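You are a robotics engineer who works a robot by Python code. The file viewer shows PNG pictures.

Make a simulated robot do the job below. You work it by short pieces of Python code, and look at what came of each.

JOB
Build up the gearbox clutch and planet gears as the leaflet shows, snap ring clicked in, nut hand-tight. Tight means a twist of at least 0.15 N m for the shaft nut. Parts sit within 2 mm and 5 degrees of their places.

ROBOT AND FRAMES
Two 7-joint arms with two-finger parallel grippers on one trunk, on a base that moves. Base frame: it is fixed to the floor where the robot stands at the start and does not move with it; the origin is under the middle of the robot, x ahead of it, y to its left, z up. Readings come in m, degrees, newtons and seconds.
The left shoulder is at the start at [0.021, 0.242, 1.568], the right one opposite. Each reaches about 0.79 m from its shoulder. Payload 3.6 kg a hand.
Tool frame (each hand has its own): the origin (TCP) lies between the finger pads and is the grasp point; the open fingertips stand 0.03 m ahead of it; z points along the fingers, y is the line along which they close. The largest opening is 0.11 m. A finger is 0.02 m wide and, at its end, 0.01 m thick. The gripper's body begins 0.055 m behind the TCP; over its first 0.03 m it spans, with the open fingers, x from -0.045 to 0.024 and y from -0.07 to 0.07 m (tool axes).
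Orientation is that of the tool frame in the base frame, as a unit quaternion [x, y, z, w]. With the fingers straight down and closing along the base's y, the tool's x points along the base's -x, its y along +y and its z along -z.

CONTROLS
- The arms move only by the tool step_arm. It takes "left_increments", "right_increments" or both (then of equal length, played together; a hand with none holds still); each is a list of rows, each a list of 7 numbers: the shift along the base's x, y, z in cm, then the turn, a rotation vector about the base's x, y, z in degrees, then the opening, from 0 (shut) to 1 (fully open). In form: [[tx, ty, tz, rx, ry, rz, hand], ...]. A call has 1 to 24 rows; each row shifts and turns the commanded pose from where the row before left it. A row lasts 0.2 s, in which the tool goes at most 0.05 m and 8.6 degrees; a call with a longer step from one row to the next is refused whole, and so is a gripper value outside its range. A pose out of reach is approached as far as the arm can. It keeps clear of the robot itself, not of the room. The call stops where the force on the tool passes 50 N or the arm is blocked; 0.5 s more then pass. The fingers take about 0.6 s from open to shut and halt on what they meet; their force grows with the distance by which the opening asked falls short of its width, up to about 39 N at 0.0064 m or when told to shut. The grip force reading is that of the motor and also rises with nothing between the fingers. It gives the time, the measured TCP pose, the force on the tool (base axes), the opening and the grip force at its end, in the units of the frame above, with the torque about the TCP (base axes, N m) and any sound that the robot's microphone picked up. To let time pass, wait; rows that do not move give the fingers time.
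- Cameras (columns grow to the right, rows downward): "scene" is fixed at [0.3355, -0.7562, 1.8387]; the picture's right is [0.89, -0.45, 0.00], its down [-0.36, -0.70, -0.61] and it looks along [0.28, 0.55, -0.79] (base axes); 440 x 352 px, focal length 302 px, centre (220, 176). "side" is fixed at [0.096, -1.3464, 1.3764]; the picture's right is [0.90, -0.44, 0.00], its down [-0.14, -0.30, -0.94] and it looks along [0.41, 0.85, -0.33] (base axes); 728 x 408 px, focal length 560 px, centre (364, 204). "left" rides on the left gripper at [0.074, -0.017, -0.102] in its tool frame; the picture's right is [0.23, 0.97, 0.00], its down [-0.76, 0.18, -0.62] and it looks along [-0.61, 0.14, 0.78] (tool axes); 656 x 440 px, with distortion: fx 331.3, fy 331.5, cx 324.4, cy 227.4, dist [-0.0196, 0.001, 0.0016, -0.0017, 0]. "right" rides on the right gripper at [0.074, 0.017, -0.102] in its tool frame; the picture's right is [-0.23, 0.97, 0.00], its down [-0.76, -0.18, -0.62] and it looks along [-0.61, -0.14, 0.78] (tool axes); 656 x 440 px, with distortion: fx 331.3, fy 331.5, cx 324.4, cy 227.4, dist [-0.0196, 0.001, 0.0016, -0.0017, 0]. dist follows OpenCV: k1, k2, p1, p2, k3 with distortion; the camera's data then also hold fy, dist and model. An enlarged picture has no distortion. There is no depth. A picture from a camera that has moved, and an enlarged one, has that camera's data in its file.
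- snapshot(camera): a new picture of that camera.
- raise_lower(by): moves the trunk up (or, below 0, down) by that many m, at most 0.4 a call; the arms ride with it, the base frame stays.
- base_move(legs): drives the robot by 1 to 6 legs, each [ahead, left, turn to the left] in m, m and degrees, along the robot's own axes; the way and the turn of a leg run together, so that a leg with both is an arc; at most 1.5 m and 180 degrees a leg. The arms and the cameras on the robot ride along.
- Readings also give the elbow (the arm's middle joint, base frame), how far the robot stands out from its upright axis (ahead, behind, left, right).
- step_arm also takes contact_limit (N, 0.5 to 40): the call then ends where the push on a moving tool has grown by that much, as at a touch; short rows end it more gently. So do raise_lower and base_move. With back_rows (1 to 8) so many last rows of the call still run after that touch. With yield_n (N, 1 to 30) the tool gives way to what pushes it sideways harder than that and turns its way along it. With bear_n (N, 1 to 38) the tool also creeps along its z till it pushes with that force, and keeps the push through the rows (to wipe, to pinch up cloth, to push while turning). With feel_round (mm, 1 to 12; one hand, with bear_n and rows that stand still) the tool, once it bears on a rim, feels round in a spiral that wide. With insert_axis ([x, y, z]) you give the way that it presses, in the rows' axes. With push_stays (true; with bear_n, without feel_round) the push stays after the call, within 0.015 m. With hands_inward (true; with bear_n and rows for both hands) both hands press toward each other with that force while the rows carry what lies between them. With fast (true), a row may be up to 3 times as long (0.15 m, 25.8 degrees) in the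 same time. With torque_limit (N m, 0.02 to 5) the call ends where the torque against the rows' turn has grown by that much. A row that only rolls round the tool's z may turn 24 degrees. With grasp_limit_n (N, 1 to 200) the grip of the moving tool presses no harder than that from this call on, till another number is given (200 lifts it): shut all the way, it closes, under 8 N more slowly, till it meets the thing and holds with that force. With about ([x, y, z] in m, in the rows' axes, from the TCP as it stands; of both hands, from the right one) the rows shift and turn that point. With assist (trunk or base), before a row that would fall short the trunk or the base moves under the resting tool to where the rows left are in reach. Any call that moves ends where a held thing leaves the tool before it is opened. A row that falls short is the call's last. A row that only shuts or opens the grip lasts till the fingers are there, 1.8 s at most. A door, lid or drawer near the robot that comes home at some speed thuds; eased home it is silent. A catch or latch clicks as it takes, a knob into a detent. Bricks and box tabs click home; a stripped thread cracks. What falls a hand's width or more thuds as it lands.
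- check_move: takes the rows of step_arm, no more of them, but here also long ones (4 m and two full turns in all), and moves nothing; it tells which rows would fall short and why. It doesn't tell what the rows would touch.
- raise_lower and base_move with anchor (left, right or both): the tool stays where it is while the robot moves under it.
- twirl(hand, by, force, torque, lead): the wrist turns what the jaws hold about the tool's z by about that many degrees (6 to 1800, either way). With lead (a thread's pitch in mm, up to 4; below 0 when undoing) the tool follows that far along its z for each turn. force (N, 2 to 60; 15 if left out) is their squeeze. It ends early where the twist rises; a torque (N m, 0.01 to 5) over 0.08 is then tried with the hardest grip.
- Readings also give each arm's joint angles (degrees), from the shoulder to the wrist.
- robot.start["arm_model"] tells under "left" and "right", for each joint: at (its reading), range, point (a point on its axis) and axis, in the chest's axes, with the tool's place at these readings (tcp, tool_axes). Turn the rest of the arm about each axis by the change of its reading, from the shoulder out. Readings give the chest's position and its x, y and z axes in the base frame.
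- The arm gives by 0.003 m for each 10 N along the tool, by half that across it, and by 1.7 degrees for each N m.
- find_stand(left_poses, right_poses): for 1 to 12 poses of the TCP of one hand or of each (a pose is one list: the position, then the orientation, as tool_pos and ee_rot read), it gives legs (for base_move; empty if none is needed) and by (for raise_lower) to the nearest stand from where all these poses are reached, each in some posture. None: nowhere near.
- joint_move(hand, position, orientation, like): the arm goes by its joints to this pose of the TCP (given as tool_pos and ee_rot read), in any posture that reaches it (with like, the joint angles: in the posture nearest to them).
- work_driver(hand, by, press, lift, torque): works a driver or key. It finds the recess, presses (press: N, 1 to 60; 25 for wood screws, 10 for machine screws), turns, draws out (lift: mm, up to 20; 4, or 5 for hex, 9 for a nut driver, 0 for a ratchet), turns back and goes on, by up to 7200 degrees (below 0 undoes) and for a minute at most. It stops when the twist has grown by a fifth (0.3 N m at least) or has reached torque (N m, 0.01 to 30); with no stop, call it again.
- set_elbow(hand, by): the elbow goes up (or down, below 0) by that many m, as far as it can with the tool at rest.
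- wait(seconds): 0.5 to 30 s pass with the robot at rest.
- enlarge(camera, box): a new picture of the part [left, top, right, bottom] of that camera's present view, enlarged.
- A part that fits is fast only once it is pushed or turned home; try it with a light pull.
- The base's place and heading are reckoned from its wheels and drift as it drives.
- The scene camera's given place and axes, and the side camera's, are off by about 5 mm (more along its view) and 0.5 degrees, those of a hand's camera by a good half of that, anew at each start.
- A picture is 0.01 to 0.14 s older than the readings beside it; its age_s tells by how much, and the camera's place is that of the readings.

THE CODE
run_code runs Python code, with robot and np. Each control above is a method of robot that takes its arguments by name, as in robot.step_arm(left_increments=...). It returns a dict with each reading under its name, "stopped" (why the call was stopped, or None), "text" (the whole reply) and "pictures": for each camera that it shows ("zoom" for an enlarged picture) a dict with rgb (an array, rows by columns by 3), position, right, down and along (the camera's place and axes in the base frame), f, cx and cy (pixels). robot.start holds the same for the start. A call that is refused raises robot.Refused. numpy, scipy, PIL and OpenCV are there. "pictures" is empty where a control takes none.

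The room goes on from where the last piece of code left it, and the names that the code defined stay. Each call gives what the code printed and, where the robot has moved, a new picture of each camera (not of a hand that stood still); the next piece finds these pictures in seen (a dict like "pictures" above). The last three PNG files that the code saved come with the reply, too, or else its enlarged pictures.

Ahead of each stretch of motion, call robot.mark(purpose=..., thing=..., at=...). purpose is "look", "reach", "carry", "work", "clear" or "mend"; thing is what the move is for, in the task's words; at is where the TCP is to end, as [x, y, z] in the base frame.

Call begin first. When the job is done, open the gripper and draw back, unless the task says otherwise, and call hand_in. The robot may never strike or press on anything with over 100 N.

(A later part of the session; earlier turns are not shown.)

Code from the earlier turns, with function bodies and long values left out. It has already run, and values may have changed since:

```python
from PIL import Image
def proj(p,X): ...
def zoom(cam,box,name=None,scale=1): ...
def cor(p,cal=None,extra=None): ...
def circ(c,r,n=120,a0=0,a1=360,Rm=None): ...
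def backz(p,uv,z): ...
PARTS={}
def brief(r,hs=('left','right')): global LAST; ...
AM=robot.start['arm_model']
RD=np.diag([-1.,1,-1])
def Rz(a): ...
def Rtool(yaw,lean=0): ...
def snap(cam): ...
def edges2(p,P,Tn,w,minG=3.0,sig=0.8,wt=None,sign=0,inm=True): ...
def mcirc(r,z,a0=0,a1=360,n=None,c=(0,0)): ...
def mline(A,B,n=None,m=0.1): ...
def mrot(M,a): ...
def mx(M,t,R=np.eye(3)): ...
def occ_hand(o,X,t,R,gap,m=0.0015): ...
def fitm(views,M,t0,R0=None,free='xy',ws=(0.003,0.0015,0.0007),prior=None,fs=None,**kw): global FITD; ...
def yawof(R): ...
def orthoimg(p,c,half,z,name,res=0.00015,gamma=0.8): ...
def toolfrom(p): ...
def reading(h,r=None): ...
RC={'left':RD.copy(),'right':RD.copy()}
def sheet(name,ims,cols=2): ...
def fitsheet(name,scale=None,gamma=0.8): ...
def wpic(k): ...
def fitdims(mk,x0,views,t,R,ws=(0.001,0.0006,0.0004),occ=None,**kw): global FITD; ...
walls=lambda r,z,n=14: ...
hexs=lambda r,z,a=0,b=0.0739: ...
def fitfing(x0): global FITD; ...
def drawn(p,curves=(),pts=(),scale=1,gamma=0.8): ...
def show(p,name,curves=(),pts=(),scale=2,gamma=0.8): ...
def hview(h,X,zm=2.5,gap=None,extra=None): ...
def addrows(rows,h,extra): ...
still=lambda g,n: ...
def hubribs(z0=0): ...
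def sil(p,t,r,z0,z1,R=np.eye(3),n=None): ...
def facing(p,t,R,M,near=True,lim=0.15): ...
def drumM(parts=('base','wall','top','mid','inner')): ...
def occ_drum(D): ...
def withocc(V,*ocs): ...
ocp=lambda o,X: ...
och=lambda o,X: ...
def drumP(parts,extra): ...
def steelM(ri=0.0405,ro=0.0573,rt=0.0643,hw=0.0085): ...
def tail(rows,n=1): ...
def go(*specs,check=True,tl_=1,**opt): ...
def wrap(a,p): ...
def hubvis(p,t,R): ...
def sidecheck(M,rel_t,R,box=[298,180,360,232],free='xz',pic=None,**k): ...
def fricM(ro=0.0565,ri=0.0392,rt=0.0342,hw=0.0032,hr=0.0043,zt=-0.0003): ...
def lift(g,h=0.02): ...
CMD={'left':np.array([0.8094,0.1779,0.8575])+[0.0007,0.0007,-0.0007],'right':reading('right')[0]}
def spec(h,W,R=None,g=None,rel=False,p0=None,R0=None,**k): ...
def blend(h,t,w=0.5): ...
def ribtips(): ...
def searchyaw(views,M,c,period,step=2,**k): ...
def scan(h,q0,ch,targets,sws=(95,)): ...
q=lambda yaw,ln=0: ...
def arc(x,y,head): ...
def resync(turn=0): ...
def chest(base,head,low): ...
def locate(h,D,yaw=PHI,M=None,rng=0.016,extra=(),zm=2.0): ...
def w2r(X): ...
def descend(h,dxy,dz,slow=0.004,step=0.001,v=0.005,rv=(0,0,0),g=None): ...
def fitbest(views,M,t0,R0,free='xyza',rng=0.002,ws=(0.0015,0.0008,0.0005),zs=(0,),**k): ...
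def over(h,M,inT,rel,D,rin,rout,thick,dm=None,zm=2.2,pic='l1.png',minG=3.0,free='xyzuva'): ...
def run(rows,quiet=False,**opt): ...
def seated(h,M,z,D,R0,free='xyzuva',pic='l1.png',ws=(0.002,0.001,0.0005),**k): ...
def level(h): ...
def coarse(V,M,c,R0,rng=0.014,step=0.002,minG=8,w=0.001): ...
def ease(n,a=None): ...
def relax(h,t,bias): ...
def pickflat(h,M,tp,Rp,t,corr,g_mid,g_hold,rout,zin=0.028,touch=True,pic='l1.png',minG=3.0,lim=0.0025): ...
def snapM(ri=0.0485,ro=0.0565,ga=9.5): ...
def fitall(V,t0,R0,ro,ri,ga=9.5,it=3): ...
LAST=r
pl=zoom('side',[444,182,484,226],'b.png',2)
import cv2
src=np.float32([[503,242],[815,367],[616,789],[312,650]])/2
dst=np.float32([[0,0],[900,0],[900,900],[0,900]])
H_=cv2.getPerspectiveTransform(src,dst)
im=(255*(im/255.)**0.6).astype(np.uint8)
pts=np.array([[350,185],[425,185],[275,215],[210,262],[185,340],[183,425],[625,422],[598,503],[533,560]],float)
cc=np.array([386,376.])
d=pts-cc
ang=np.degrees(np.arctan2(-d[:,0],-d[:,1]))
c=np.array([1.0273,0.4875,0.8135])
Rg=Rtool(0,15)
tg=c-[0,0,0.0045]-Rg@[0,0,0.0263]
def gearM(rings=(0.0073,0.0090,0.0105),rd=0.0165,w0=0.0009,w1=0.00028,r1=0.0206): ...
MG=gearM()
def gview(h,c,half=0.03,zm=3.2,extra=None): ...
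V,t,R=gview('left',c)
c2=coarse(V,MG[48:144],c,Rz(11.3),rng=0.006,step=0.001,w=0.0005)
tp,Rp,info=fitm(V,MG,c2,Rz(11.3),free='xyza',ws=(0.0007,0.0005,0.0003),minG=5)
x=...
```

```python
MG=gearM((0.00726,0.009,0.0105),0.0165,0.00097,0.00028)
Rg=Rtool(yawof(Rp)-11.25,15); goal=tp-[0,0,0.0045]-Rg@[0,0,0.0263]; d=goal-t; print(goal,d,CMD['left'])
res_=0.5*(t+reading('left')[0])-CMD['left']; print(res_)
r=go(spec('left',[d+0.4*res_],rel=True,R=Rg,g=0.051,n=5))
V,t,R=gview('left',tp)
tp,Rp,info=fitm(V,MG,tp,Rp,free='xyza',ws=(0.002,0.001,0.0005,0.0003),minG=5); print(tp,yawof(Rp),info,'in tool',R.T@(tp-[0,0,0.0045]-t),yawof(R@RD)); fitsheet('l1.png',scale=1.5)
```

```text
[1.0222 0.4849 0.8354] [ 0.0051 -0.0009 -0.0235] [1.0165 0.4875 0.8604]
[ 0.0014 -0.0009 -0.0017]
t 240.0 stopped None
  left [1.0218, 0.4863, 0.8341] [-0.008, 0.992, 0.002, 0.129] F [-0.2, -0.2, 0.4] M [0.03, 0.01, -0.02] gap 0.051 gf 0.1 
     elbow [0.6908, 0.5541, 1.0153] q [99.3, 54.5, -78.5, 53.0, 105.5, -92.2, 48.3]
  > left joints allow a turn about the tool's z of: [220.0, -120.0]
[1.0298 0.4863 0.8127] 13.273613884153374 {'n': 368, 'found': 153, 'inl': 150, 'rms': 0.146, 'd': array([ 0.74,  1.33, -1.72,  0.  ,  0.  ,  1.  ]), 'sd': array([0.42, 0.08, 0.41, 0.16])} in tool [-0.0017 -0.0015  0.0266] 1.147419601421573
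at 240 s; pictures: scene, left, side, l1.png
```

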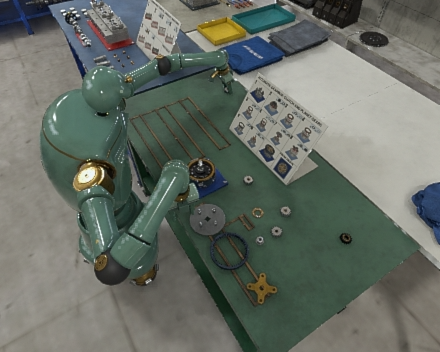

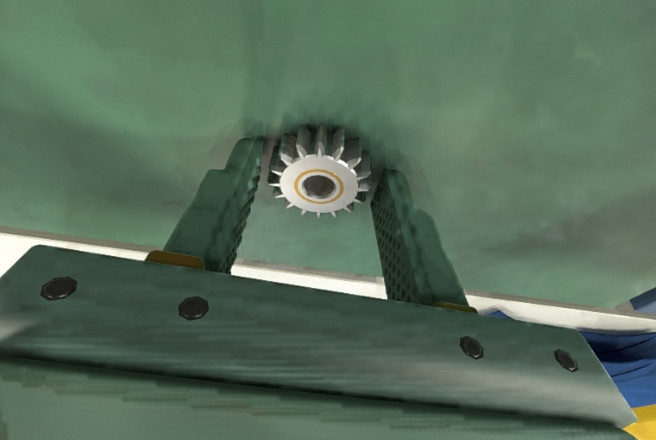

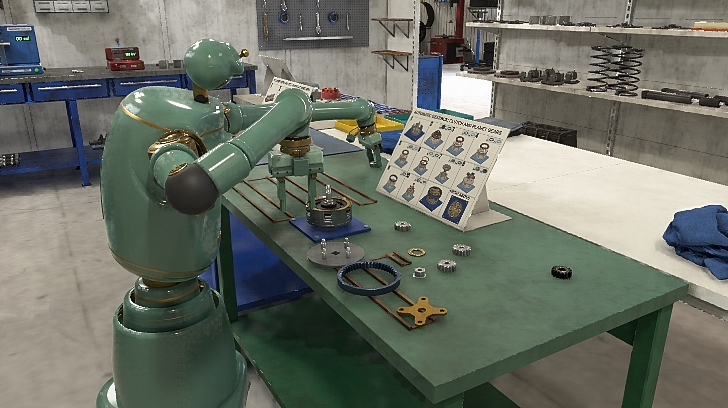

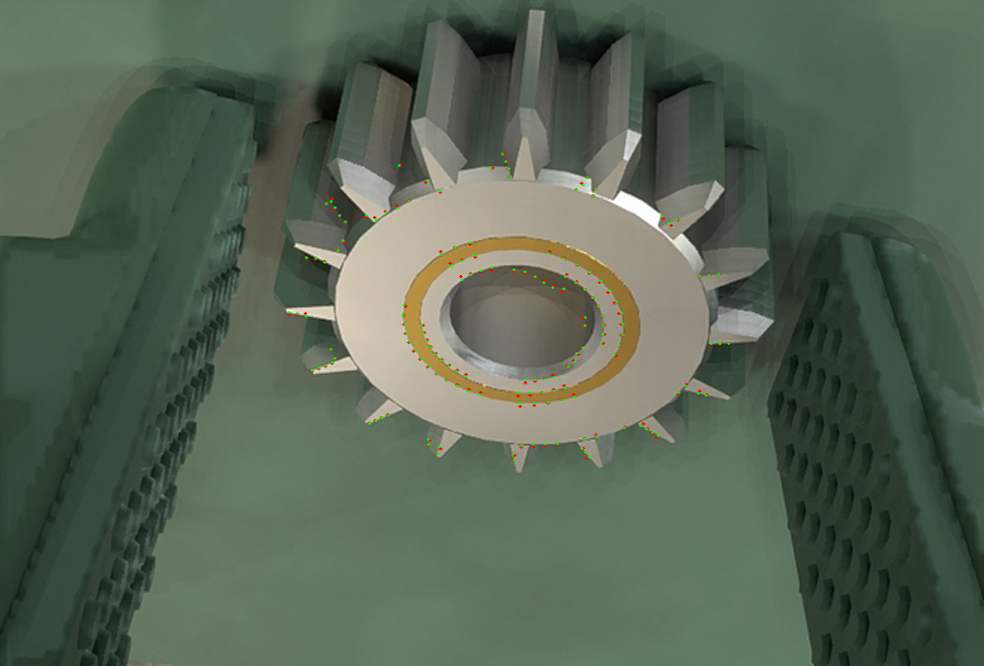

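```python
def cands(V,M,c,R0,rng,step,w,minG,k=4,dzs=(0,)):
    L=[]
    for dz in dzs:
      for dx in np.arange(-rng,rng+1e-6,step):
        for dy in np.arange(-rng,rng+1e-6,step):
            n=0; Wd=mx(M,c+[dx,dy,dz],R0)
            for p,oc in V: n+=len(edges2(p,Wd[:,:3],Wd[:,3:],w,minG=minG)[0])
            L.append((n,np.array(c)+[dx,dy,dz]))
    L.sort(key=lambda a:-a[0]); return [a[1] for a in L[:k]]
def fitrob(V,M,c,R0,free='xyza',rng=0.004,step=0.0007,yaws=(0,),Mc=None,minG=5,ws=(0.0007,0.0005,0.0003),k=4,prior=None):
    best=None
    for c2 in cands(V,M[::3] if Mc is None else Mc,np.array(c),R0,rng,step,step*0.7,minG,k):
        for a in yaws:
            try: t_,R_,info=fitm(V,M,c2,R0@Rz(a),free=free,ws=ws,minG=minG,prior=prior)
            except Exception as e: continue
            if best is None or info['inl']>best[2]['inl']: best=(t_,R_,info)
    t_,R_,info=fitm(V,M,best[0],best[1],free=free,ws=ws[-2:],minG=minG,prior=prior); return t_,R_,{k_:info[k_] for k_ in('n','found','inl','rms')}
tp,Rp,info=fitrob(V,MG,tp,Rz(12.3)); print(tp,yawof(Rp),info,'in tool',R.T@(tp-[0,0,0.0045]-t),yawof(R@RD)); fitsheet('l1.png',scale=1.5)
```

```text
[1.0281 0.4876 0.8133] 12.232763097298358 {'n': 368, 'found': 365, 'inl': 365, 'rms': 0.038} in tool [-0.0003 -0.0001  0.0256] 1.147419601421573
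at 240 s; pictures: l1.png
```

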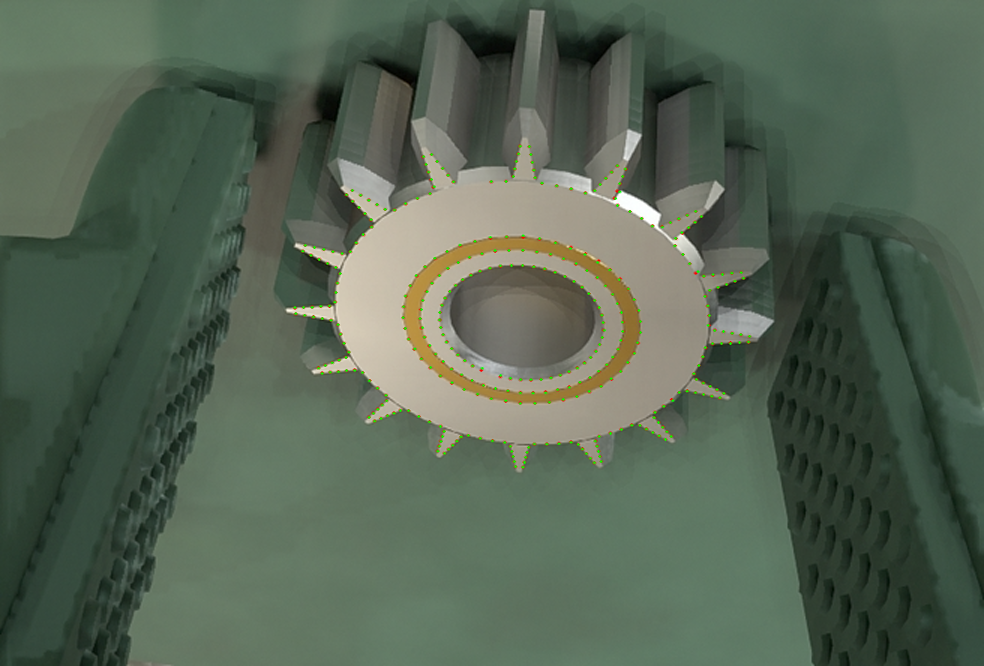

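```python
r=run({'left_increments':still(0.0455,1)+still(0.042,1)+still(0.038,2)+lift(0.038)})
V,t,R=gview('left',tp+[0,0,0.02])
tp,Rp,info=fitrob(V,MG,t+R@[-0.0003,0,0.0256]+[0,0,0.0045],Rp,free='xyzuva',rng=0.002); print(tp,yawof(Rp),np.degrees(Rp[:2,2]),info,'in tool',R.T@(tp-t),yawof(R@RD)); fitsheet('l1.png',scale=1.5)
HL=(R.T@(tp-t),R.T@Rp)
```

```text
t 242.3 stopped None
  left [1.0214, 0.4862, 0.8555] [-0.008, 0.992, 0.002, 0.129] F [0.9, 0.2, -1.3] M [0.01, 0.04, -0.02] gap 0.0428 gf 23.3 
     elbow [0.6946, 0.5546, 1.0264] q [101.4, 54.7, -77.9, 53.7, 106.6, -95.7, 49.8]
  > left joints allow a turn about the tool's z of: [220.0, -120.0]
[1.0269 0.486  0.8347] 12.262527721472315 [-0.0031 -0.0935] {'n': 368, 'found': 355, 'inl': 355, 'rms': 0.037} in tool [-0.0009  0.0002  0.0216] 1.1316248358746466
at 242 s; pictures: scene, left, side, l1.png
```

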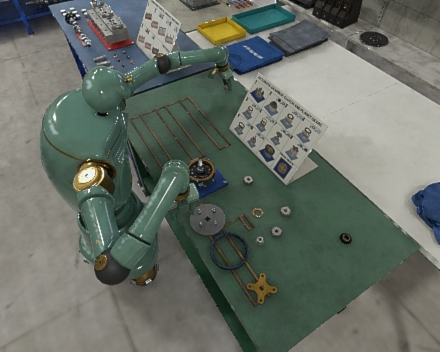

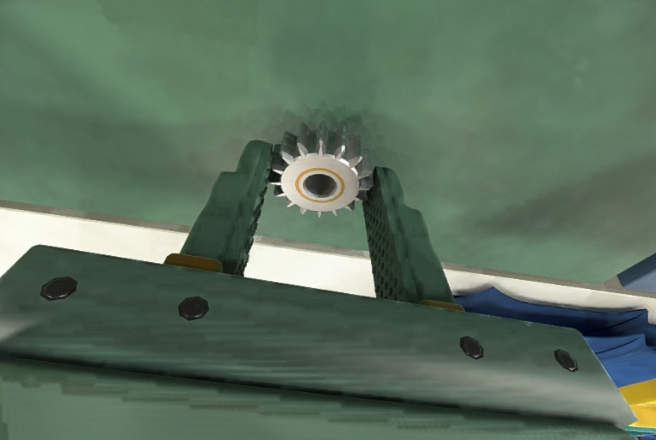

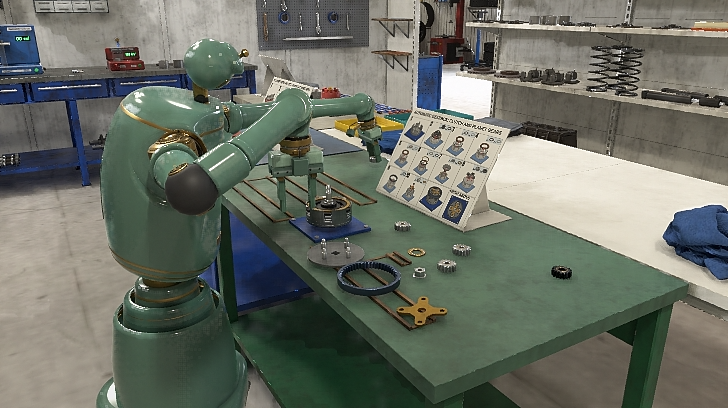

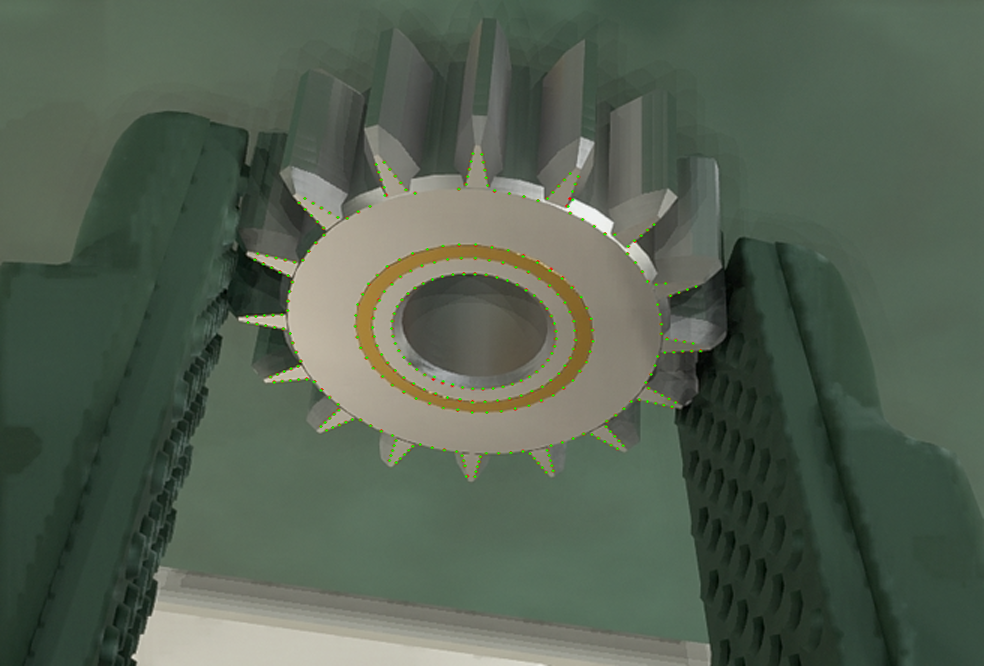

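```python
print(AM['right']['range'],AM['left']['range'])
qr=LAST['right_joint angles']; ql=LAST['left_joint angles']
TR=[('brg',(0.760,-0.263,0.832),-40),('drum',(0.629,-0.009,0.905),-40),('car',(0.567,-0.203,0.846),-65.5),('carhi',(0.58,-0.15,0.98),-75),('drum',(0.629,-0.009,0.915),-85.5),('sun',(0.985,-0.51,0.835),-10,15),('sunP',(0.625,-0.012,0.92),38,15),('sunP2',(0.625,-0.012,0.92),-7,15),
    ('pl1',(0.805,-0.109,0.835),0),('far',(0.669,-0.006,0.92),4.5),('pl3',(0.776,-0.369,0.835),-60),('-y',(0.632,-0.049,0.92),-85.5),('ring',(0.579,-0.358,0.847),-40),('ringhi',(0.58,-0.30,0.96),-40),('spid',(0.613,-0.523,0.84),-40),('nut',(0.702,-0.37,0.835),-40),('nutP',(0.629,-0.009,0.96),0)]
for base,head,low in[((0.26,-0.22),10,0.42),((0.265,-0.19),15,0.45)]:
    print(base,head,low); ch=chest(base,head,low)
    scan('right',qr,ch,TR,sws=(100,))
    scan('left',ql,ch,[('park',(0.62,0.2,0.96),5,15),('near',(0.583,-0.012,0.92),4.5,15),('+y',(0.625,0.037,0.92),-85.5,15),('pl1',(0.805,-0.109,0.835),-60)],sws=(100,))
```

```text
[[-66.0, 170.0], [-23.0, 147.0], [-147.0, 147.0], [2.0, 144.0], [-164.0, 164.0], [-164.0, 164.0], [-172.0, 172.0]] [[-66.0, 170.0], [-23.0, 147.0], [-147.0, 147.0], [2.0, 144.0], [-164.0, 164.0], [-164.0, 164.0], [-172.0, 172.0]]
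(0.26, -0.22) 10 0.42
100 brg [  95   32 -103  100 -125   89  -86] err 0.000 elbow [ 0.69 -0.53  1.1 ] sh [ 0.39 -0.44  1.14]
100 drum [  98  -13  -95   80 -124  103  -70] err 0.000 elbow [ 0.66 -0.3   1.12] sh [ 0.39 -0.44  1.14]
100 car [  93   17 -105  128 -136   97  -21] err 0.000 elbow [ 0.7  -0.46  1.09] sh [ 0.39 -0.44  1.14]
100 carhi [ 105   10  -87  120 -120  110  -21] err 0.000 elbow [ 0.7  -0.41  1.16] sh [ 0.39 -0.44  1.14]
100 drum [  99  -13  -94   80 -124  104  -25] err 0.000 elbow [ 0.66 -0.3   1.13] sh [ 0.39 -0.44  1.14]
100 sun [  94   40 -102   52 -113   71 -165] err 0.000 elbow [ 0.67 -0.58  1.1 ] sh [ 0.39 -0.44  1.14]
100 sunP [  99   -8  -94   95 -138   99 -134] err 0.000 elbow [ 0.67 -0.32  1.12] sh [ 0.39 -0.44  1.14]
100 sunP2 [  98  -15  -94   87 -144  115  -99] err 0.000 elbow [ 0.66 -0.28  1.12] sh [ 0.39 -0.44  1.14]
100 pl1 [  93    1 -100   61 -120   92 -136] err 0.000 elbow [ 0.69 -0.37  1.09] sh [ 0.39 -0.44  1.14]
100 far [  99  -13  -94   72 -123  104 -123] err 0.000 elbow [ 0.66 -0.29  1.13] sh [ 0.39 -0.44  1.14]
100 pl3 [  97   48 -105  105 -123   87  -77] err 0.000 elbow [ 0.65 -0.61  1.11] sh [ 0.39 -0.44  1.14]
100 -y [ 100   -5  -94   90 -124  104  -22] err 0.000 elbow [ 0.68 -0.33  1.13] sh [ 0.39 -0.44  1.14]
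100 ring [  95   52 -111  144 -141   94  -63] err 0.005 elbow [ 0.64 -0.63  1.1 ] sh [ 0.39 -0.44  1.14]
100 ringhi [ 108   40  -94  144 -119  104  -59] err 0.001 elbow [ 0.67 -0.57  1.17] sh [ 0.39 -0.44  1.14]
100 spid [  55   92  -72  140 -136   85 -103] err 0.000 elbow [ 0.46 -0.75  1.13] sh [ 0.39 -0.44  1.14]
100 nut [  96   53 -108  122 -130   88  -84] err 0.000 elbow [ 0.63 -0.64  1.11] sh [ 0.39 -0.44  1.14]
100 nutP [ 103  -13  -90   80 -123  110 -113] err 0.000 elbow [ 0.66 -0.3   1.15] sh [ 0.39 -0.44  1.14]
100 park [ 153   76 -147  129  108  -80   67] err 0.000 elbow [0.33 0.34 1.2 ] sh [0.3  0.03 1.14]
100 near [ 104   44 -102  144  100 -102  128] err 0.002 elbow [0.51 0.27 1.14] sh [0.3  0.03 1.14]
100 +y [ 111   57 -109  126  117  -77   -8] err 0.000 elbow [0.45 0.31 1.16] sh [0.3  0.03 1.14]
100 pl1 [  93    6 -100   67  114  -92   19] err 0.000 elbow [0.61 0.09 1.09] sh [0.3  0.03 1.14]
(0.265, -0.19) 15 0.45
100 brg [ 102   47 -105  115 -125   91  -83] err 0.000 elbow [ 0.7  -0.54  1.09] sh [ 0.42 -0.4   1.11]
100 drum [ 102   -1  -92   97 -125  108  -61] err 0.000 elbow [ 0.71 -0.29  1.1 ] sh [ 0.42 -0.4   1.11]
100 car [  97   28 -103  142 -137  102  -16] err 0.000 elbow [ 0.73 -0.44  1.07] sh [ 0.42 -0.4   1.11]
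100 carhi [ 110   19  -82  132 -117  115  -15] err 0.000 elbow [ 0.73 -0.39  1.15] sh [ 0.42 -0.4   1.11]
100 drum [ 103   -1  -91   97 -125  109  -16] err 0.000 elbow [ 0.71 -0.29  1.11] sh [ 0.42 -0.4   1.11]
100 sun [ 103   57 -108   67 -112   72 -162] err 0.000 elbow [ 0.67 -0.59  1.1 ] sh [ 0.42 -0.4   1.11]
100 sunP [ 103    2  -90  110 -140  107 -129] err 0.000 elbow [ 0.72 -0.3   1.11] sh [ 0.42 -0.4   1.11]
100 sunP2 [ 102   -5  -90  103 -146  124  -95] err 0.000 elbow [ 0.71 -0.26  1.1 ] sh [ 0.42 -0.4   1.11]
100 pl1 [  99   18  -99   84 -122   95 -127] err 0.000 elbow [ 0.73 -0.38  1.08] sh [ 0.42 -0.4   1.11]
100 far [ 104    0  -91   91 -124  109 -114] err 0.000 elbow [ 0.72 -0.29  1.11] sh [ 0.42 -0.4   1.11]
100 pl3 [ 108   64 -113  117 -121   87  -77] err 0.000 elbow [ 0.65 -0.61  1.11] sh [ 0.42 -0.4   1.11]
100 -y [ 104    6  -90  106 -124  109  -15] err 0.000 elbow [ 0.73 -0.32  1.11] sh [ 0.42 -0.4   1.11]
100 ring [ 100   66 -110  144 -128   96  -75] err 0.036 elbow [ 0.64 -0.62  1.09] sh [ 0.42 -0.4   1.11]
100 ringhi [ 117   50  -93  144 -106  108  -66] err 0.028 elbow [ 0.69 -0.55  1.16] sh [ 0.42 -0.4   1.11]
100 spid [  76  112  -90  144 -128   80 -112] err 0.001 elbow [ 0.43 -0.71  1.15] sh [ 0.42 -0.4   1.11]
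100 nut [ 111   69 -117  133 -128   87  -85] err 0.000 elbow [ 0.63 -0.64  1.11] sh [ 0.42 -0.4   1.11]
100 nutP [ 107   -1  -86   97 -123  114 -105] err 0.000 elbow [ 0.71 -0.29  1.13] sh [ 0.42 -0.4   1.11]
100 park [ 142   67 -127  131  113  -84   75] err 0.000 elbow [0.34 0.37 1.18] sh [0.3  0.07 1.11]
100 near [ 105   31  -93  142  110 -110  136] err 0.000 elbow [0.53 0.27 1.12] sh [0.3  0.07 1.11]
100 +y [ 112   47 -101  126  121  -82    0] err 0.000 elbow [0.47 0.33 1.14] sh [0.3  0.07 1.11]
100 pl1 [ 97  -4 -97  62 117 -97  22] err 0.000 elbow [0.61 0.1  1.07] sh [0.3  0.07 1.11]
at 242 s; pictures: none, as the robot has not moved
```

```python
robot.mark(purpose='carry',thing='planet gear',at=[0.61,0.19,0.99])
t0=CMD['left']
r=go(spec('left',[[t0[0]-0.05,t0[1]-0.005,0.885],[0.73,0.388,0.885]],R=Rtool(-15,15),rad=0.04),tl_=0)
r=robot.raise_lower(by=0.11); LAST=r; brief(r)
robot.mark(purpose='reach',thing='thrust bearing',at=[0.760,-0.263,0.832])
leg=arc(0.255,-0.22,10); print(leg)
r=robot.base_move(legs=[leg]); LAST=r; brief(r); print(r['robot x, y, heading'],r['stands out'],r['trunk travel left (down, up)'])
resync()
```

```text
t 245.2 stopped None
  left [0.7287, 0.3884, 0.8847] [0.129, 0.983, -0.014, 0.126] F [0.2, 0.2, -1.4] M [-0.04, 0.0, -0.02] gap 0.0428 gf 23.7 
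     elbow [0.5844, 0.6711, 1.0408] q [101.6, 84.2, -77.1, 138.6, 115.9, -106.8, 94.5]
  > left joints allow a turn about the tool's z of: [260.0, -70.0]
t 247.0 stopped None
  left [0.7296, 0.3869, 0.9939] [0.129, 0.983, -0.017, 0.131] F [0.3, 0.2, -1.4] M [0.01, 0.03, 0.01] gap 0.0428 gf 23.9 
     elbow [0.5737, 0.6662, 1.1305] q [80.8, 76.9, -62.9, 130.1, 114.9, -110.9, 93.4]
  right [0.4661, -0.2304, 1.0897] [0.734, 0.679, 0.0, -0.002] F [-0.3, 0.3, -0.4] M [0.01, 0.01, 0.0] gap 0.0541 gf 0.1 
     elbow [0.2156, -0.3395, 1.1821] q [112.5, 70.6, -78.5, 118.7, -127.4, 138.3, -108.7]
[0.09050111550005502, -0.44382389484633283, 31.4]
t 250.0 stopped None
  left [0.6143, 0.1901, 0.995] [-0.14, 0.982, 0.019, 0.129] F [-0.6, 0.4, -1.3] M [0.02, -0.02, -0.02] gap 0.0428 gf 23.8 
     elbow [0.3393, 0.3452, 1.1318] q [81.0, 76.9, -62.9, 129.9, 115.3, -111.1, 93.4]
  right [0.7089, -0.4773, 1.0911] [0.524, 0.852, 0.0, -0.002] F [0.1, 0.3, 0.4] M [0.0, 0.01, 0.0] gap 0.0541 gf 0.0 
     elbow [0.5495, -0.6992, 1.186] q [112.6, 70.6, -78.4, 118.7, -127.4, 138.4, -108.7]
[0.2542, -0.2133, 10.1] [0.464, 0.317, 0.609, 0.595] [-0.267, 0.496]
at 250 s; pictures: scene, right, left, side
```

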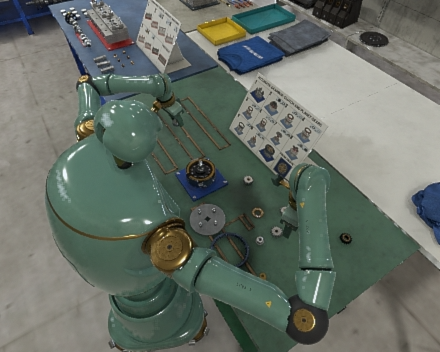

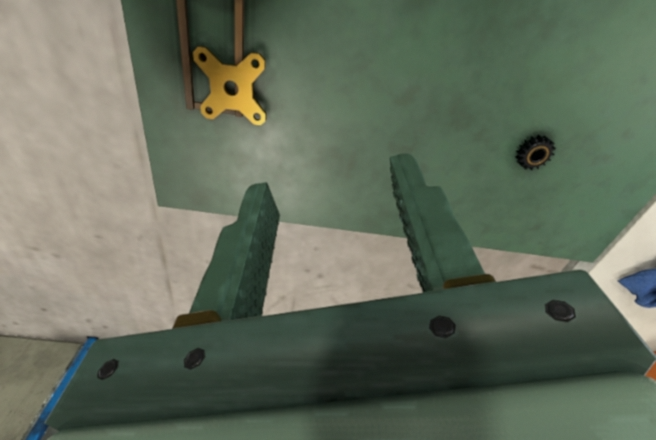

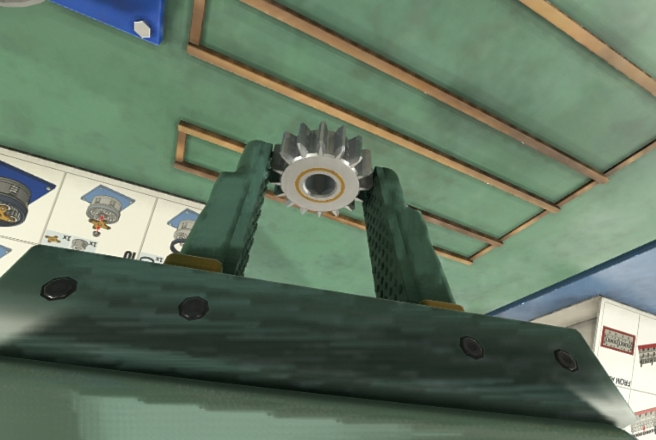

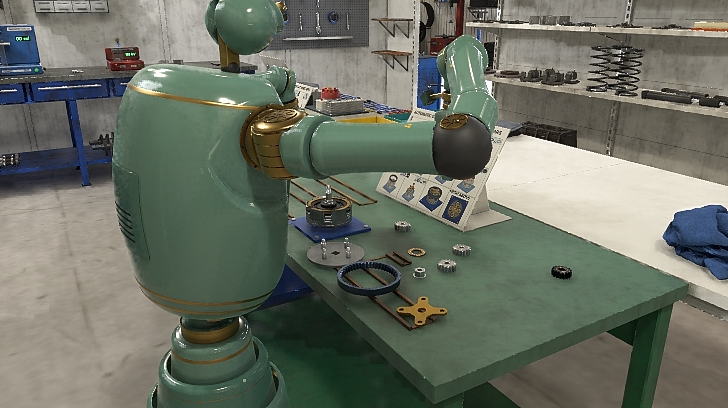

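```python
pr1=zoom('right',[165,35,300,135],'a.png',1.5)
pr2=zoom('right',[480,115,590,189],'b.png',1.5)
pl1_=zoom('left',[40,0,204,110],None)
pb=zoom('side',[398,241,438,263],'c.png',1.2); pbs=zoom('scene',[243,200,273,224])
print(LAST['chest position'],RC['left'])
```

```text
[0.3183, -0.2065, 1.1546] [[-0.9276 -0.2796  0.2478]
 [-0.2698  0.9601  0.0734]
 [-0.2584  0.0012 -0.966 ]]
at 250 s; pictures: a.png, b.png, c.png
```

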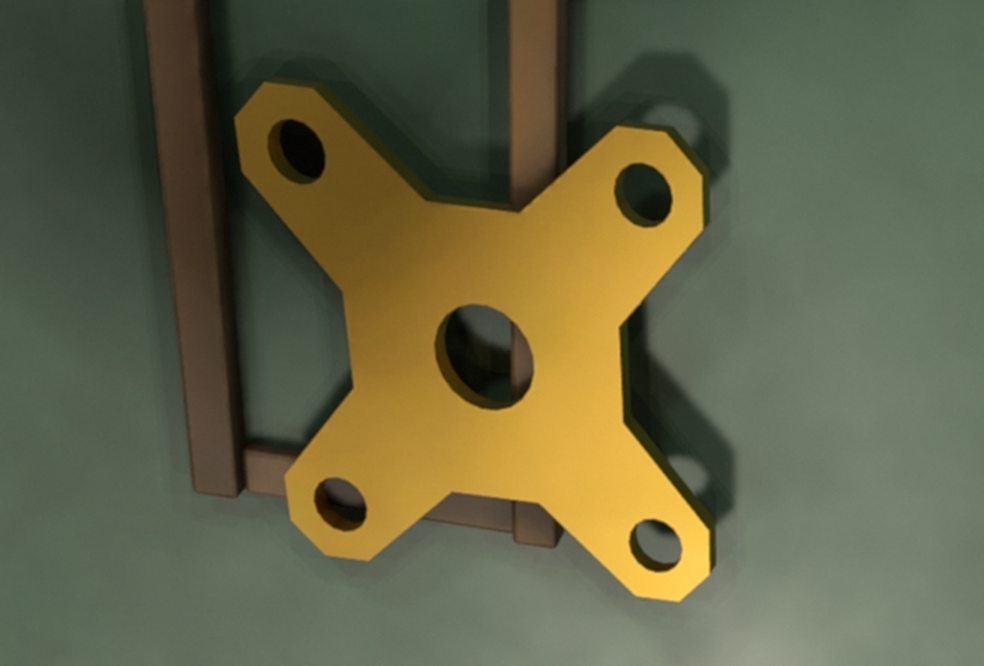

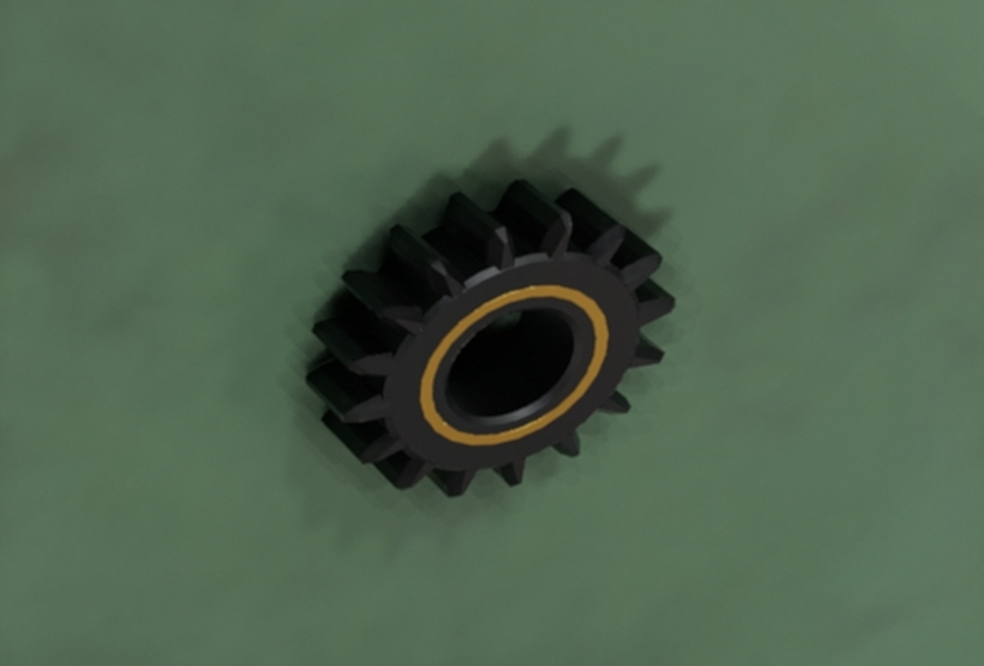

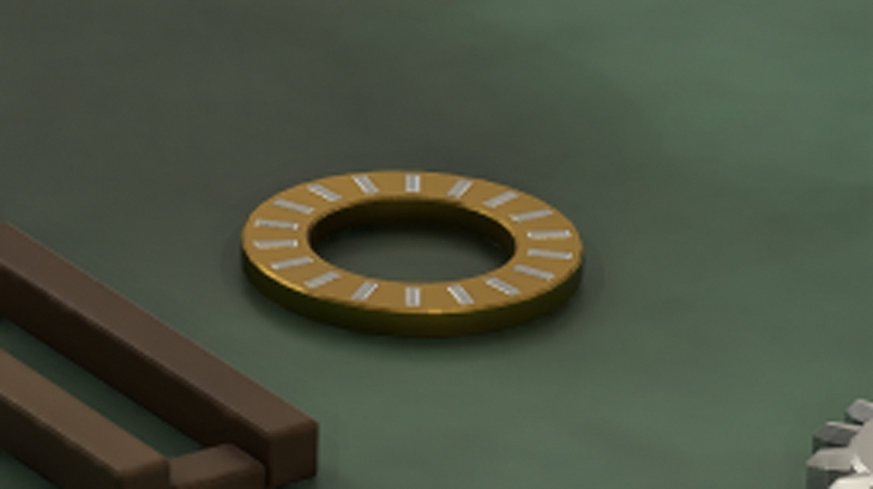

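```python
SW=np.array([[0.585,-0.5004,0.8113],[0.6406,-0.4919,0.8172],[0.6491,-0.548,0.8176],[0.5936,-0.5564,0.812]])
uv=np.array([[296,151],[643,195],[656,545],[340,504]])/1.5
X=np.array([backz(cor(pr1),u[None],z-0.003)[0] for u,z in zip(uv,SW[:,2])]); print(X-SW)
Xs=backz(cor(pr2),np.array([[512,364]])/1.5,0.8135)[0]; print(Xs,Xs-[0.997,-0.511,0.8165])
def brgM(ro=0.0215,ri=0.0135): return np.vstack([mcirc(ro,0,n=90),mcirc(ri,0,n=60)])
VB=[(cor(pb),None),(cor(pbs),None)]
tb,Rb,info=fitrob(VB,brgM(),PARTS['brg']+[0,0,0.002],np.eye(3),free='xyz',rng=0.004,step=0.001,ws=(0.0015,0.001,0.0007)); print(tb,info)
print(fitdims(lambda x:brgM(*x),[0.0215,0.0135],VB,tb,Rb)); fitsheet('a.png')
d=(X-SW).mean(0); print(d)
```

```text
[[-0.0086 -0.0028 -0.003 ]
 [-0.0083 -0.0031 -0.003 ]
 [-0.0083 -0.0031 -0.003 ]
 [-0.0088 -0.003  -0.003 ]]
[ 0.9872 -0.5153  0.8135] [-0.0098 -0.0043 -0.003 ]
[ 0.7612 -0.2642  0.8057] {'n': 300, 'found': 298, 'inl': 177, 'rms': 0.137}
(array([0.0217, 0.0134]), 267, 226, 0.119)
[-0.0085 -0.003  -0.003 ]
at 250 s; pictures: a.png
```

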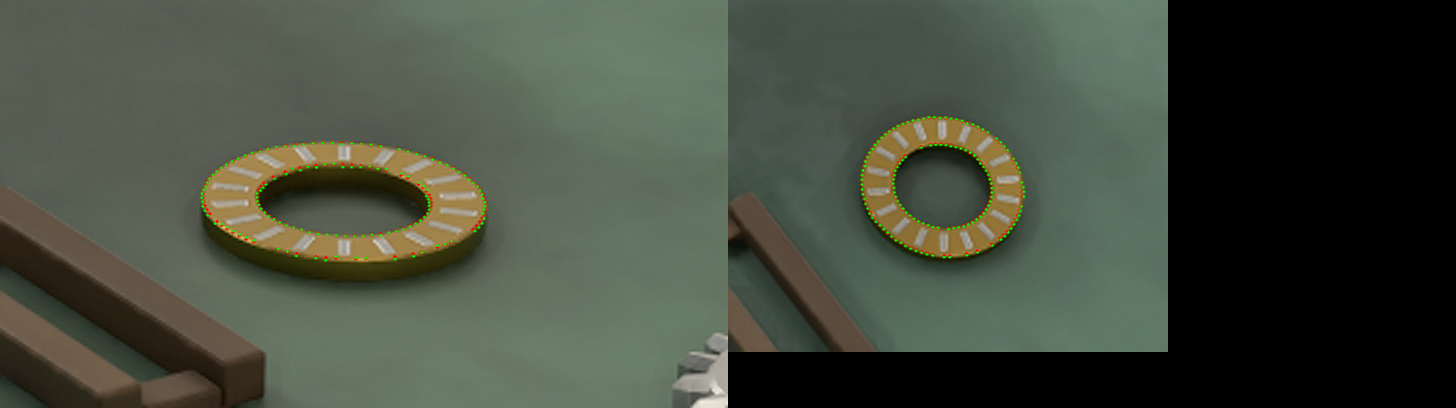

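```python
DC=np.array([0.627,-0.0127,0.7995]); PH=4.5
c=w2r(tb); print(c)
robot.mark(purpose='reach',thing='thrust bearing',at=[float(c[0]),float(c[1]),0.831])
r=go(spec('right',[[c[0]-0.008,c[1]-0.03,0.91],[c[0],c[1],0.856]],R=Rtool(-15),g=0.054,rad=0.05))
V,t,R=gview('right',c,zm=2.8)
MB=brgM(0.0217,0.0134)
tp,Rp,info=fitrob(V,MB,c,np.eye(3),free='xyz',rng=0.006,step=0.001,ws=(0.001,0.0007,0.0004)); print(tp,info,'in tool',R.T@(tp-t),t,CMD['right']); fitsheet('l1.png',scale=2)
```

```text
[ 0.7536 -0.2679  0.8027]
t 253.1 stopped None
  right [0.7537, -0.2689, 0.8549] [0.132, 0.991, -0.001, -0.002] F [1.0, -0.3, -0.3] M [-0.02, 0.0, -0.03] gap 0.0541 gf 0.1 
     elbow [0.6662, -0.5426, 1.0815] q [85.8, 33.7, -90.4, 100.9, -134.7, 101.4, -118.5]
  > right joints allow a turn about the tool's z of: [310.0, -60.0]
[ 0.7545 -0.2679  0.8052] {'n': 150, 'found': 142, 'inl': 124, 'rms': 0.14} in tool [-0.0012  0.0015  0.0494] [ 0.753  -0.269   0.8545] [ 0.7536 -0.2679  0.856 ]
at 253 s; pictures: scene, right, side, l1.png
```

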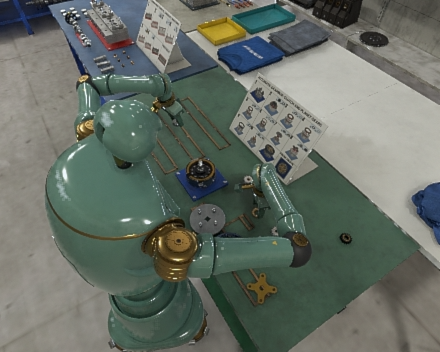

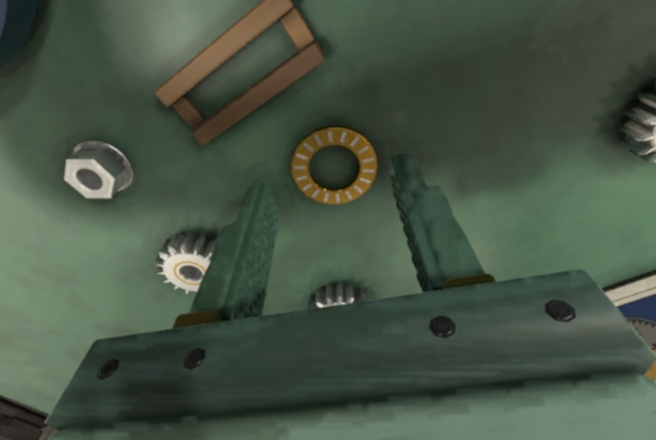

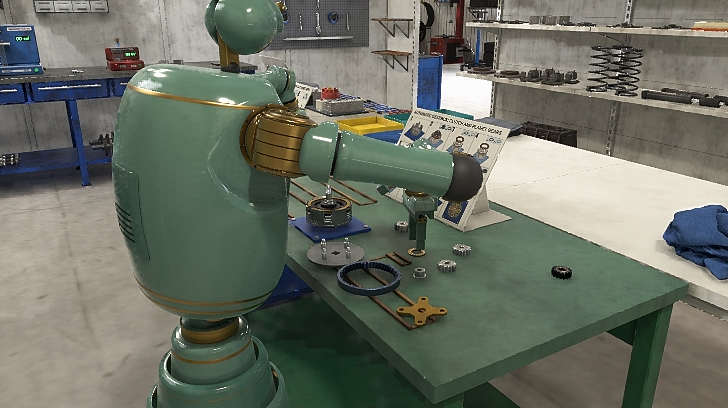

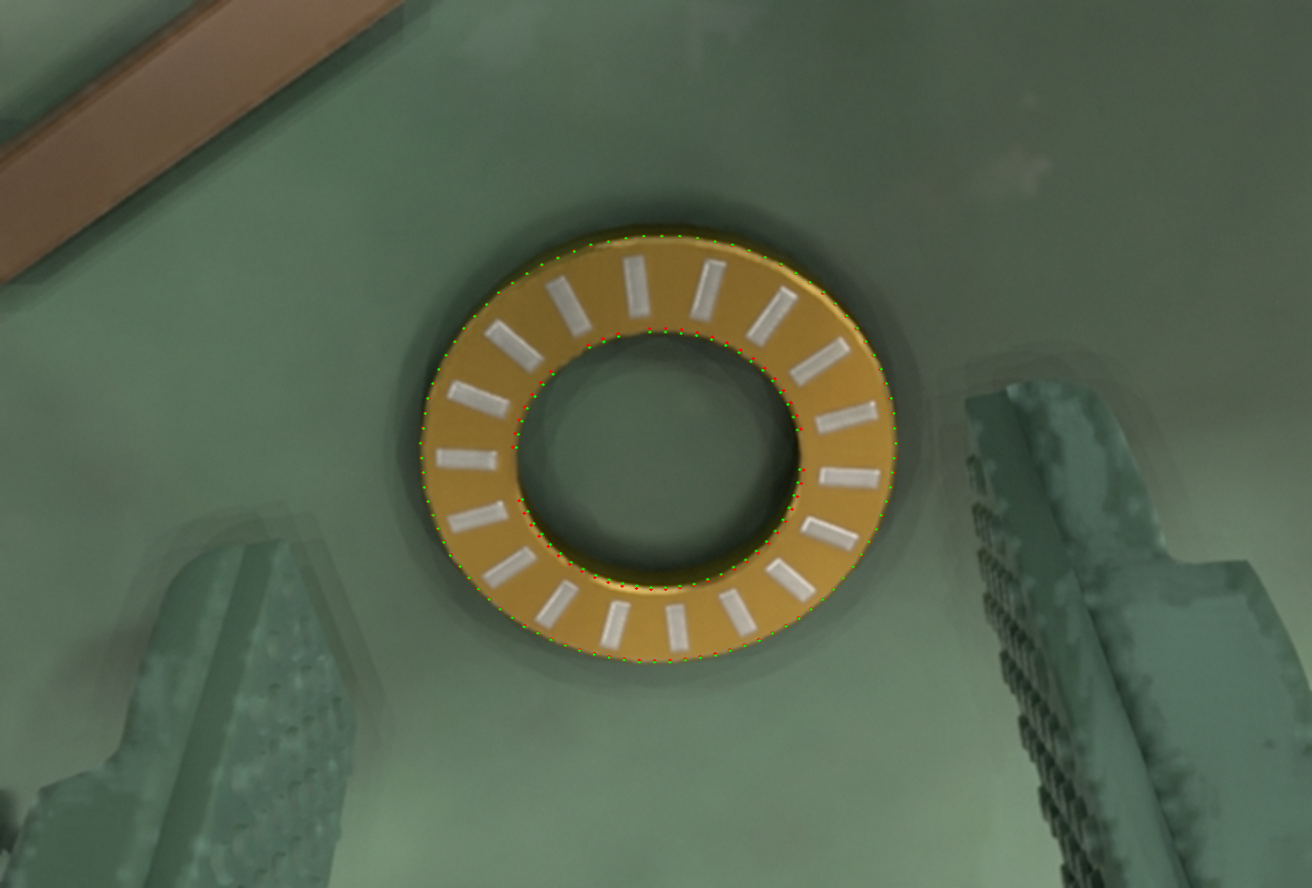

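```python
o=np.array(V[0][0]['position']); tp=o+(tp-o)*0.022/0.0217
x=fitdims(lambda x:brgM(0.022,x[0]),[0.0134],V,tp,Rp); print(x); MB=brgM(0.022,x[0][0])
tp,Rp,info=fitm(V,MB,tp,Rp,free='xyz',ws=(0.0007,0.0004),minG=5); print(tp,info,R.T@(tp-t))
res_=0.5*(t+reading('right')[0])-CMD['right']; corr=(tp-t)[:2]+0.5*res_[:2]; dz=(tp[2]-t[2])+0.028; print(corr,dz)
r=run(descend('right',corr,dz-0.003,slow=0.006,step=0.001,v=0.007,g=0.050),contact_limit=3)
V,t,R=gview('right',tp,zm=2.8)
tp,Rp,info=fitrob(V,MB,tp,np.eye(3),free='xyz',rng=0.003,step=0.001,ws=(0.001,0.0007,0.0004)); print(tp,info,'in tool',R.T@(tp-t),t,CMD['right']); fitsheet('l1.png',scale=1.5)
```

```text
(array([0.0133]), 150, 150, 0.046)
[ 0.7554 -0.2683  0.8033] {'n': 150, 'found': 150, 'inl': 150, 'rms': 0.065, 'd': array([-0.07,  0.05,  0.2 ,  0.  ,  0.  ,  0.  ]), 'sd': array([0.1 , 0.05, 0.19])} [-0.0022  0.0014  0.0512]
[0.0023 0.0001] -0.023253340090173793
t 255.9 stopped stopped in row 9 (right hand): the force on the tool changed by as much as was asked; the commanded pose now lies on the row's line, as far along as the tool got
  right [0.756, -0.2672, 0.8298] [0.132, 0.991, 0.0, -0.003] F [-1.2, -0.5, 2.3] M [0.06, 0.0, 0.02] gap 0.0502 gf 0.0 
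     elbow [0.6628, -0.5388, 1.0664] q [82.2, 32.8, -89.9, 98.4, -136.9, 99.7, -119.1]
  > right joints allow a turn about the tool's z of: [310.0, -60.0]
  > stopped in row 9 (right hand): the force on the tool changed by as much as was asked; the commanded pose now lies on the row's line, as far along as the tool got
[ 0.7564 -0.2671  0.8025] {'n': 150, 'found': 149, 'inl': 145, 'rms': 0.066} in tool [-0.0004 -0.0003  0.0271] [ 0.7562 -0.2666  0.8296] [ 0.7559 -0.2678  0.8298]
at 256 s; pictures: scene, right, side, l1.png
```

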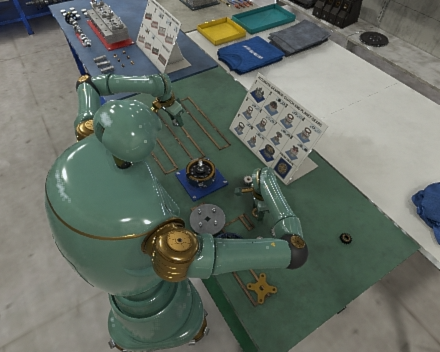

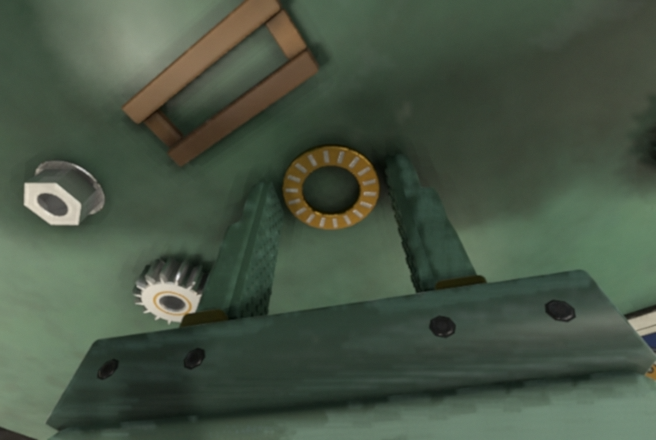

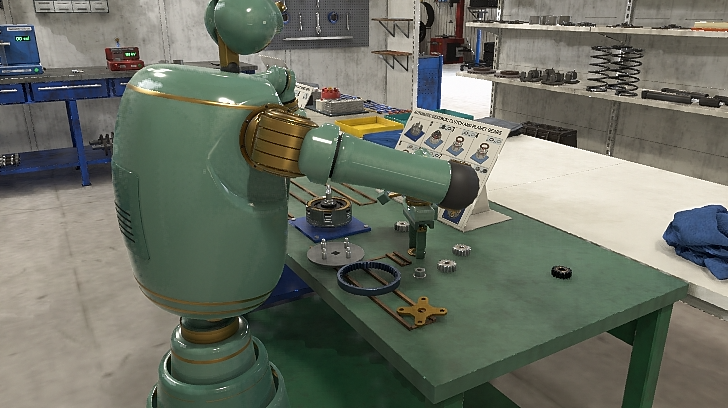

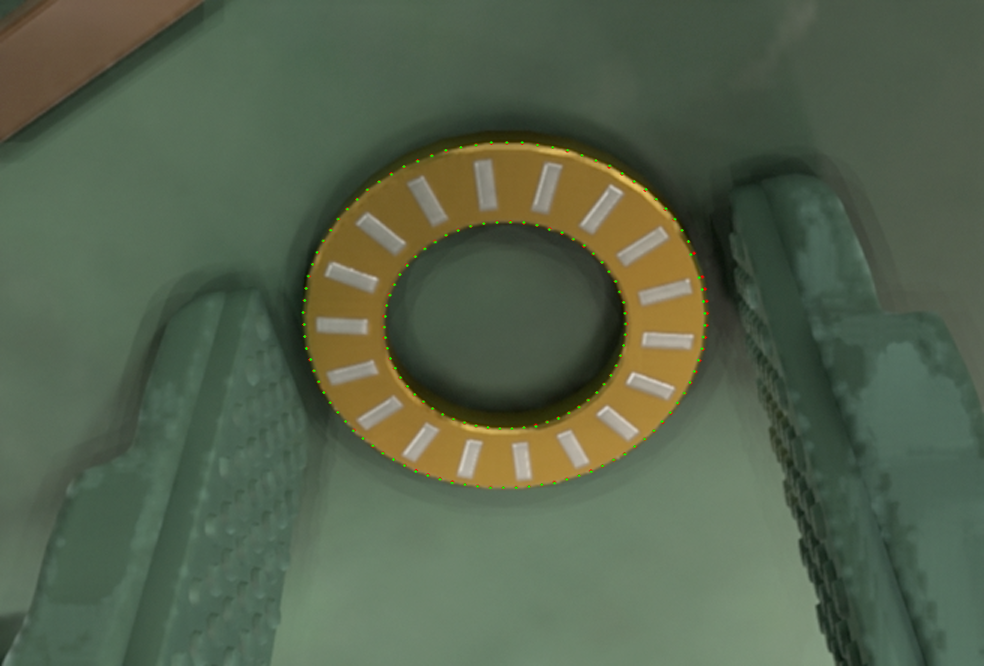

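```python
r=run({'right_increments':[[0,0,0.09,0,0,0,0.0465/0.11]]+still(0.0432,1)+still(0.040,2)+lift(0.040)})
V,t,R=gview('right',tp+[0,0,0.02],zm=2.8)
tp,Rp,info=fitrob(V,MB,t+R@[-0.0004,0,0.0275],np.eye(3),free='xyzuv',rng=0.002,step=0.001,ws=(0.001,0.0007,0.0004)); print(tp,np.degrees(Rp[:2,2]),info,'in tool',R.T@(tp-t),t,CMD['right']); fitsheet('l1.png',scale=1.5)
inT=R.T@(tp-t)
```

```text
t 258.2 stopped None
  right [0.7553, -0.2668, 0.8515] [0.132, 0.991, -0.001, -0.001] F [-0.5, -0.1, -0.8] M [-0.02, -0.01, 0.0] gap 0.043 gf 16.8 
     elbow [0.6661, -0.5388, 1.0807] q [84.8, 33.3, -89.7, 100.1, -135.7, 101.8, -119.2]
  > right joints allow a turn about the tool's z of: [310.0, -60.0]
[ 0.7555 -0.2666  0.8241] [-0.1987  0.391 ] {'n': 126, 'found': 125, 'inl': 125, 'rms': 0.056} in tool [-0.0003  0.      0.0276] [ 0.7552 -0.2665  0.8517] [ 0.7559 -0.2678  0.8507]
at 258 s; pictures: scene, right, side, l1.png
```

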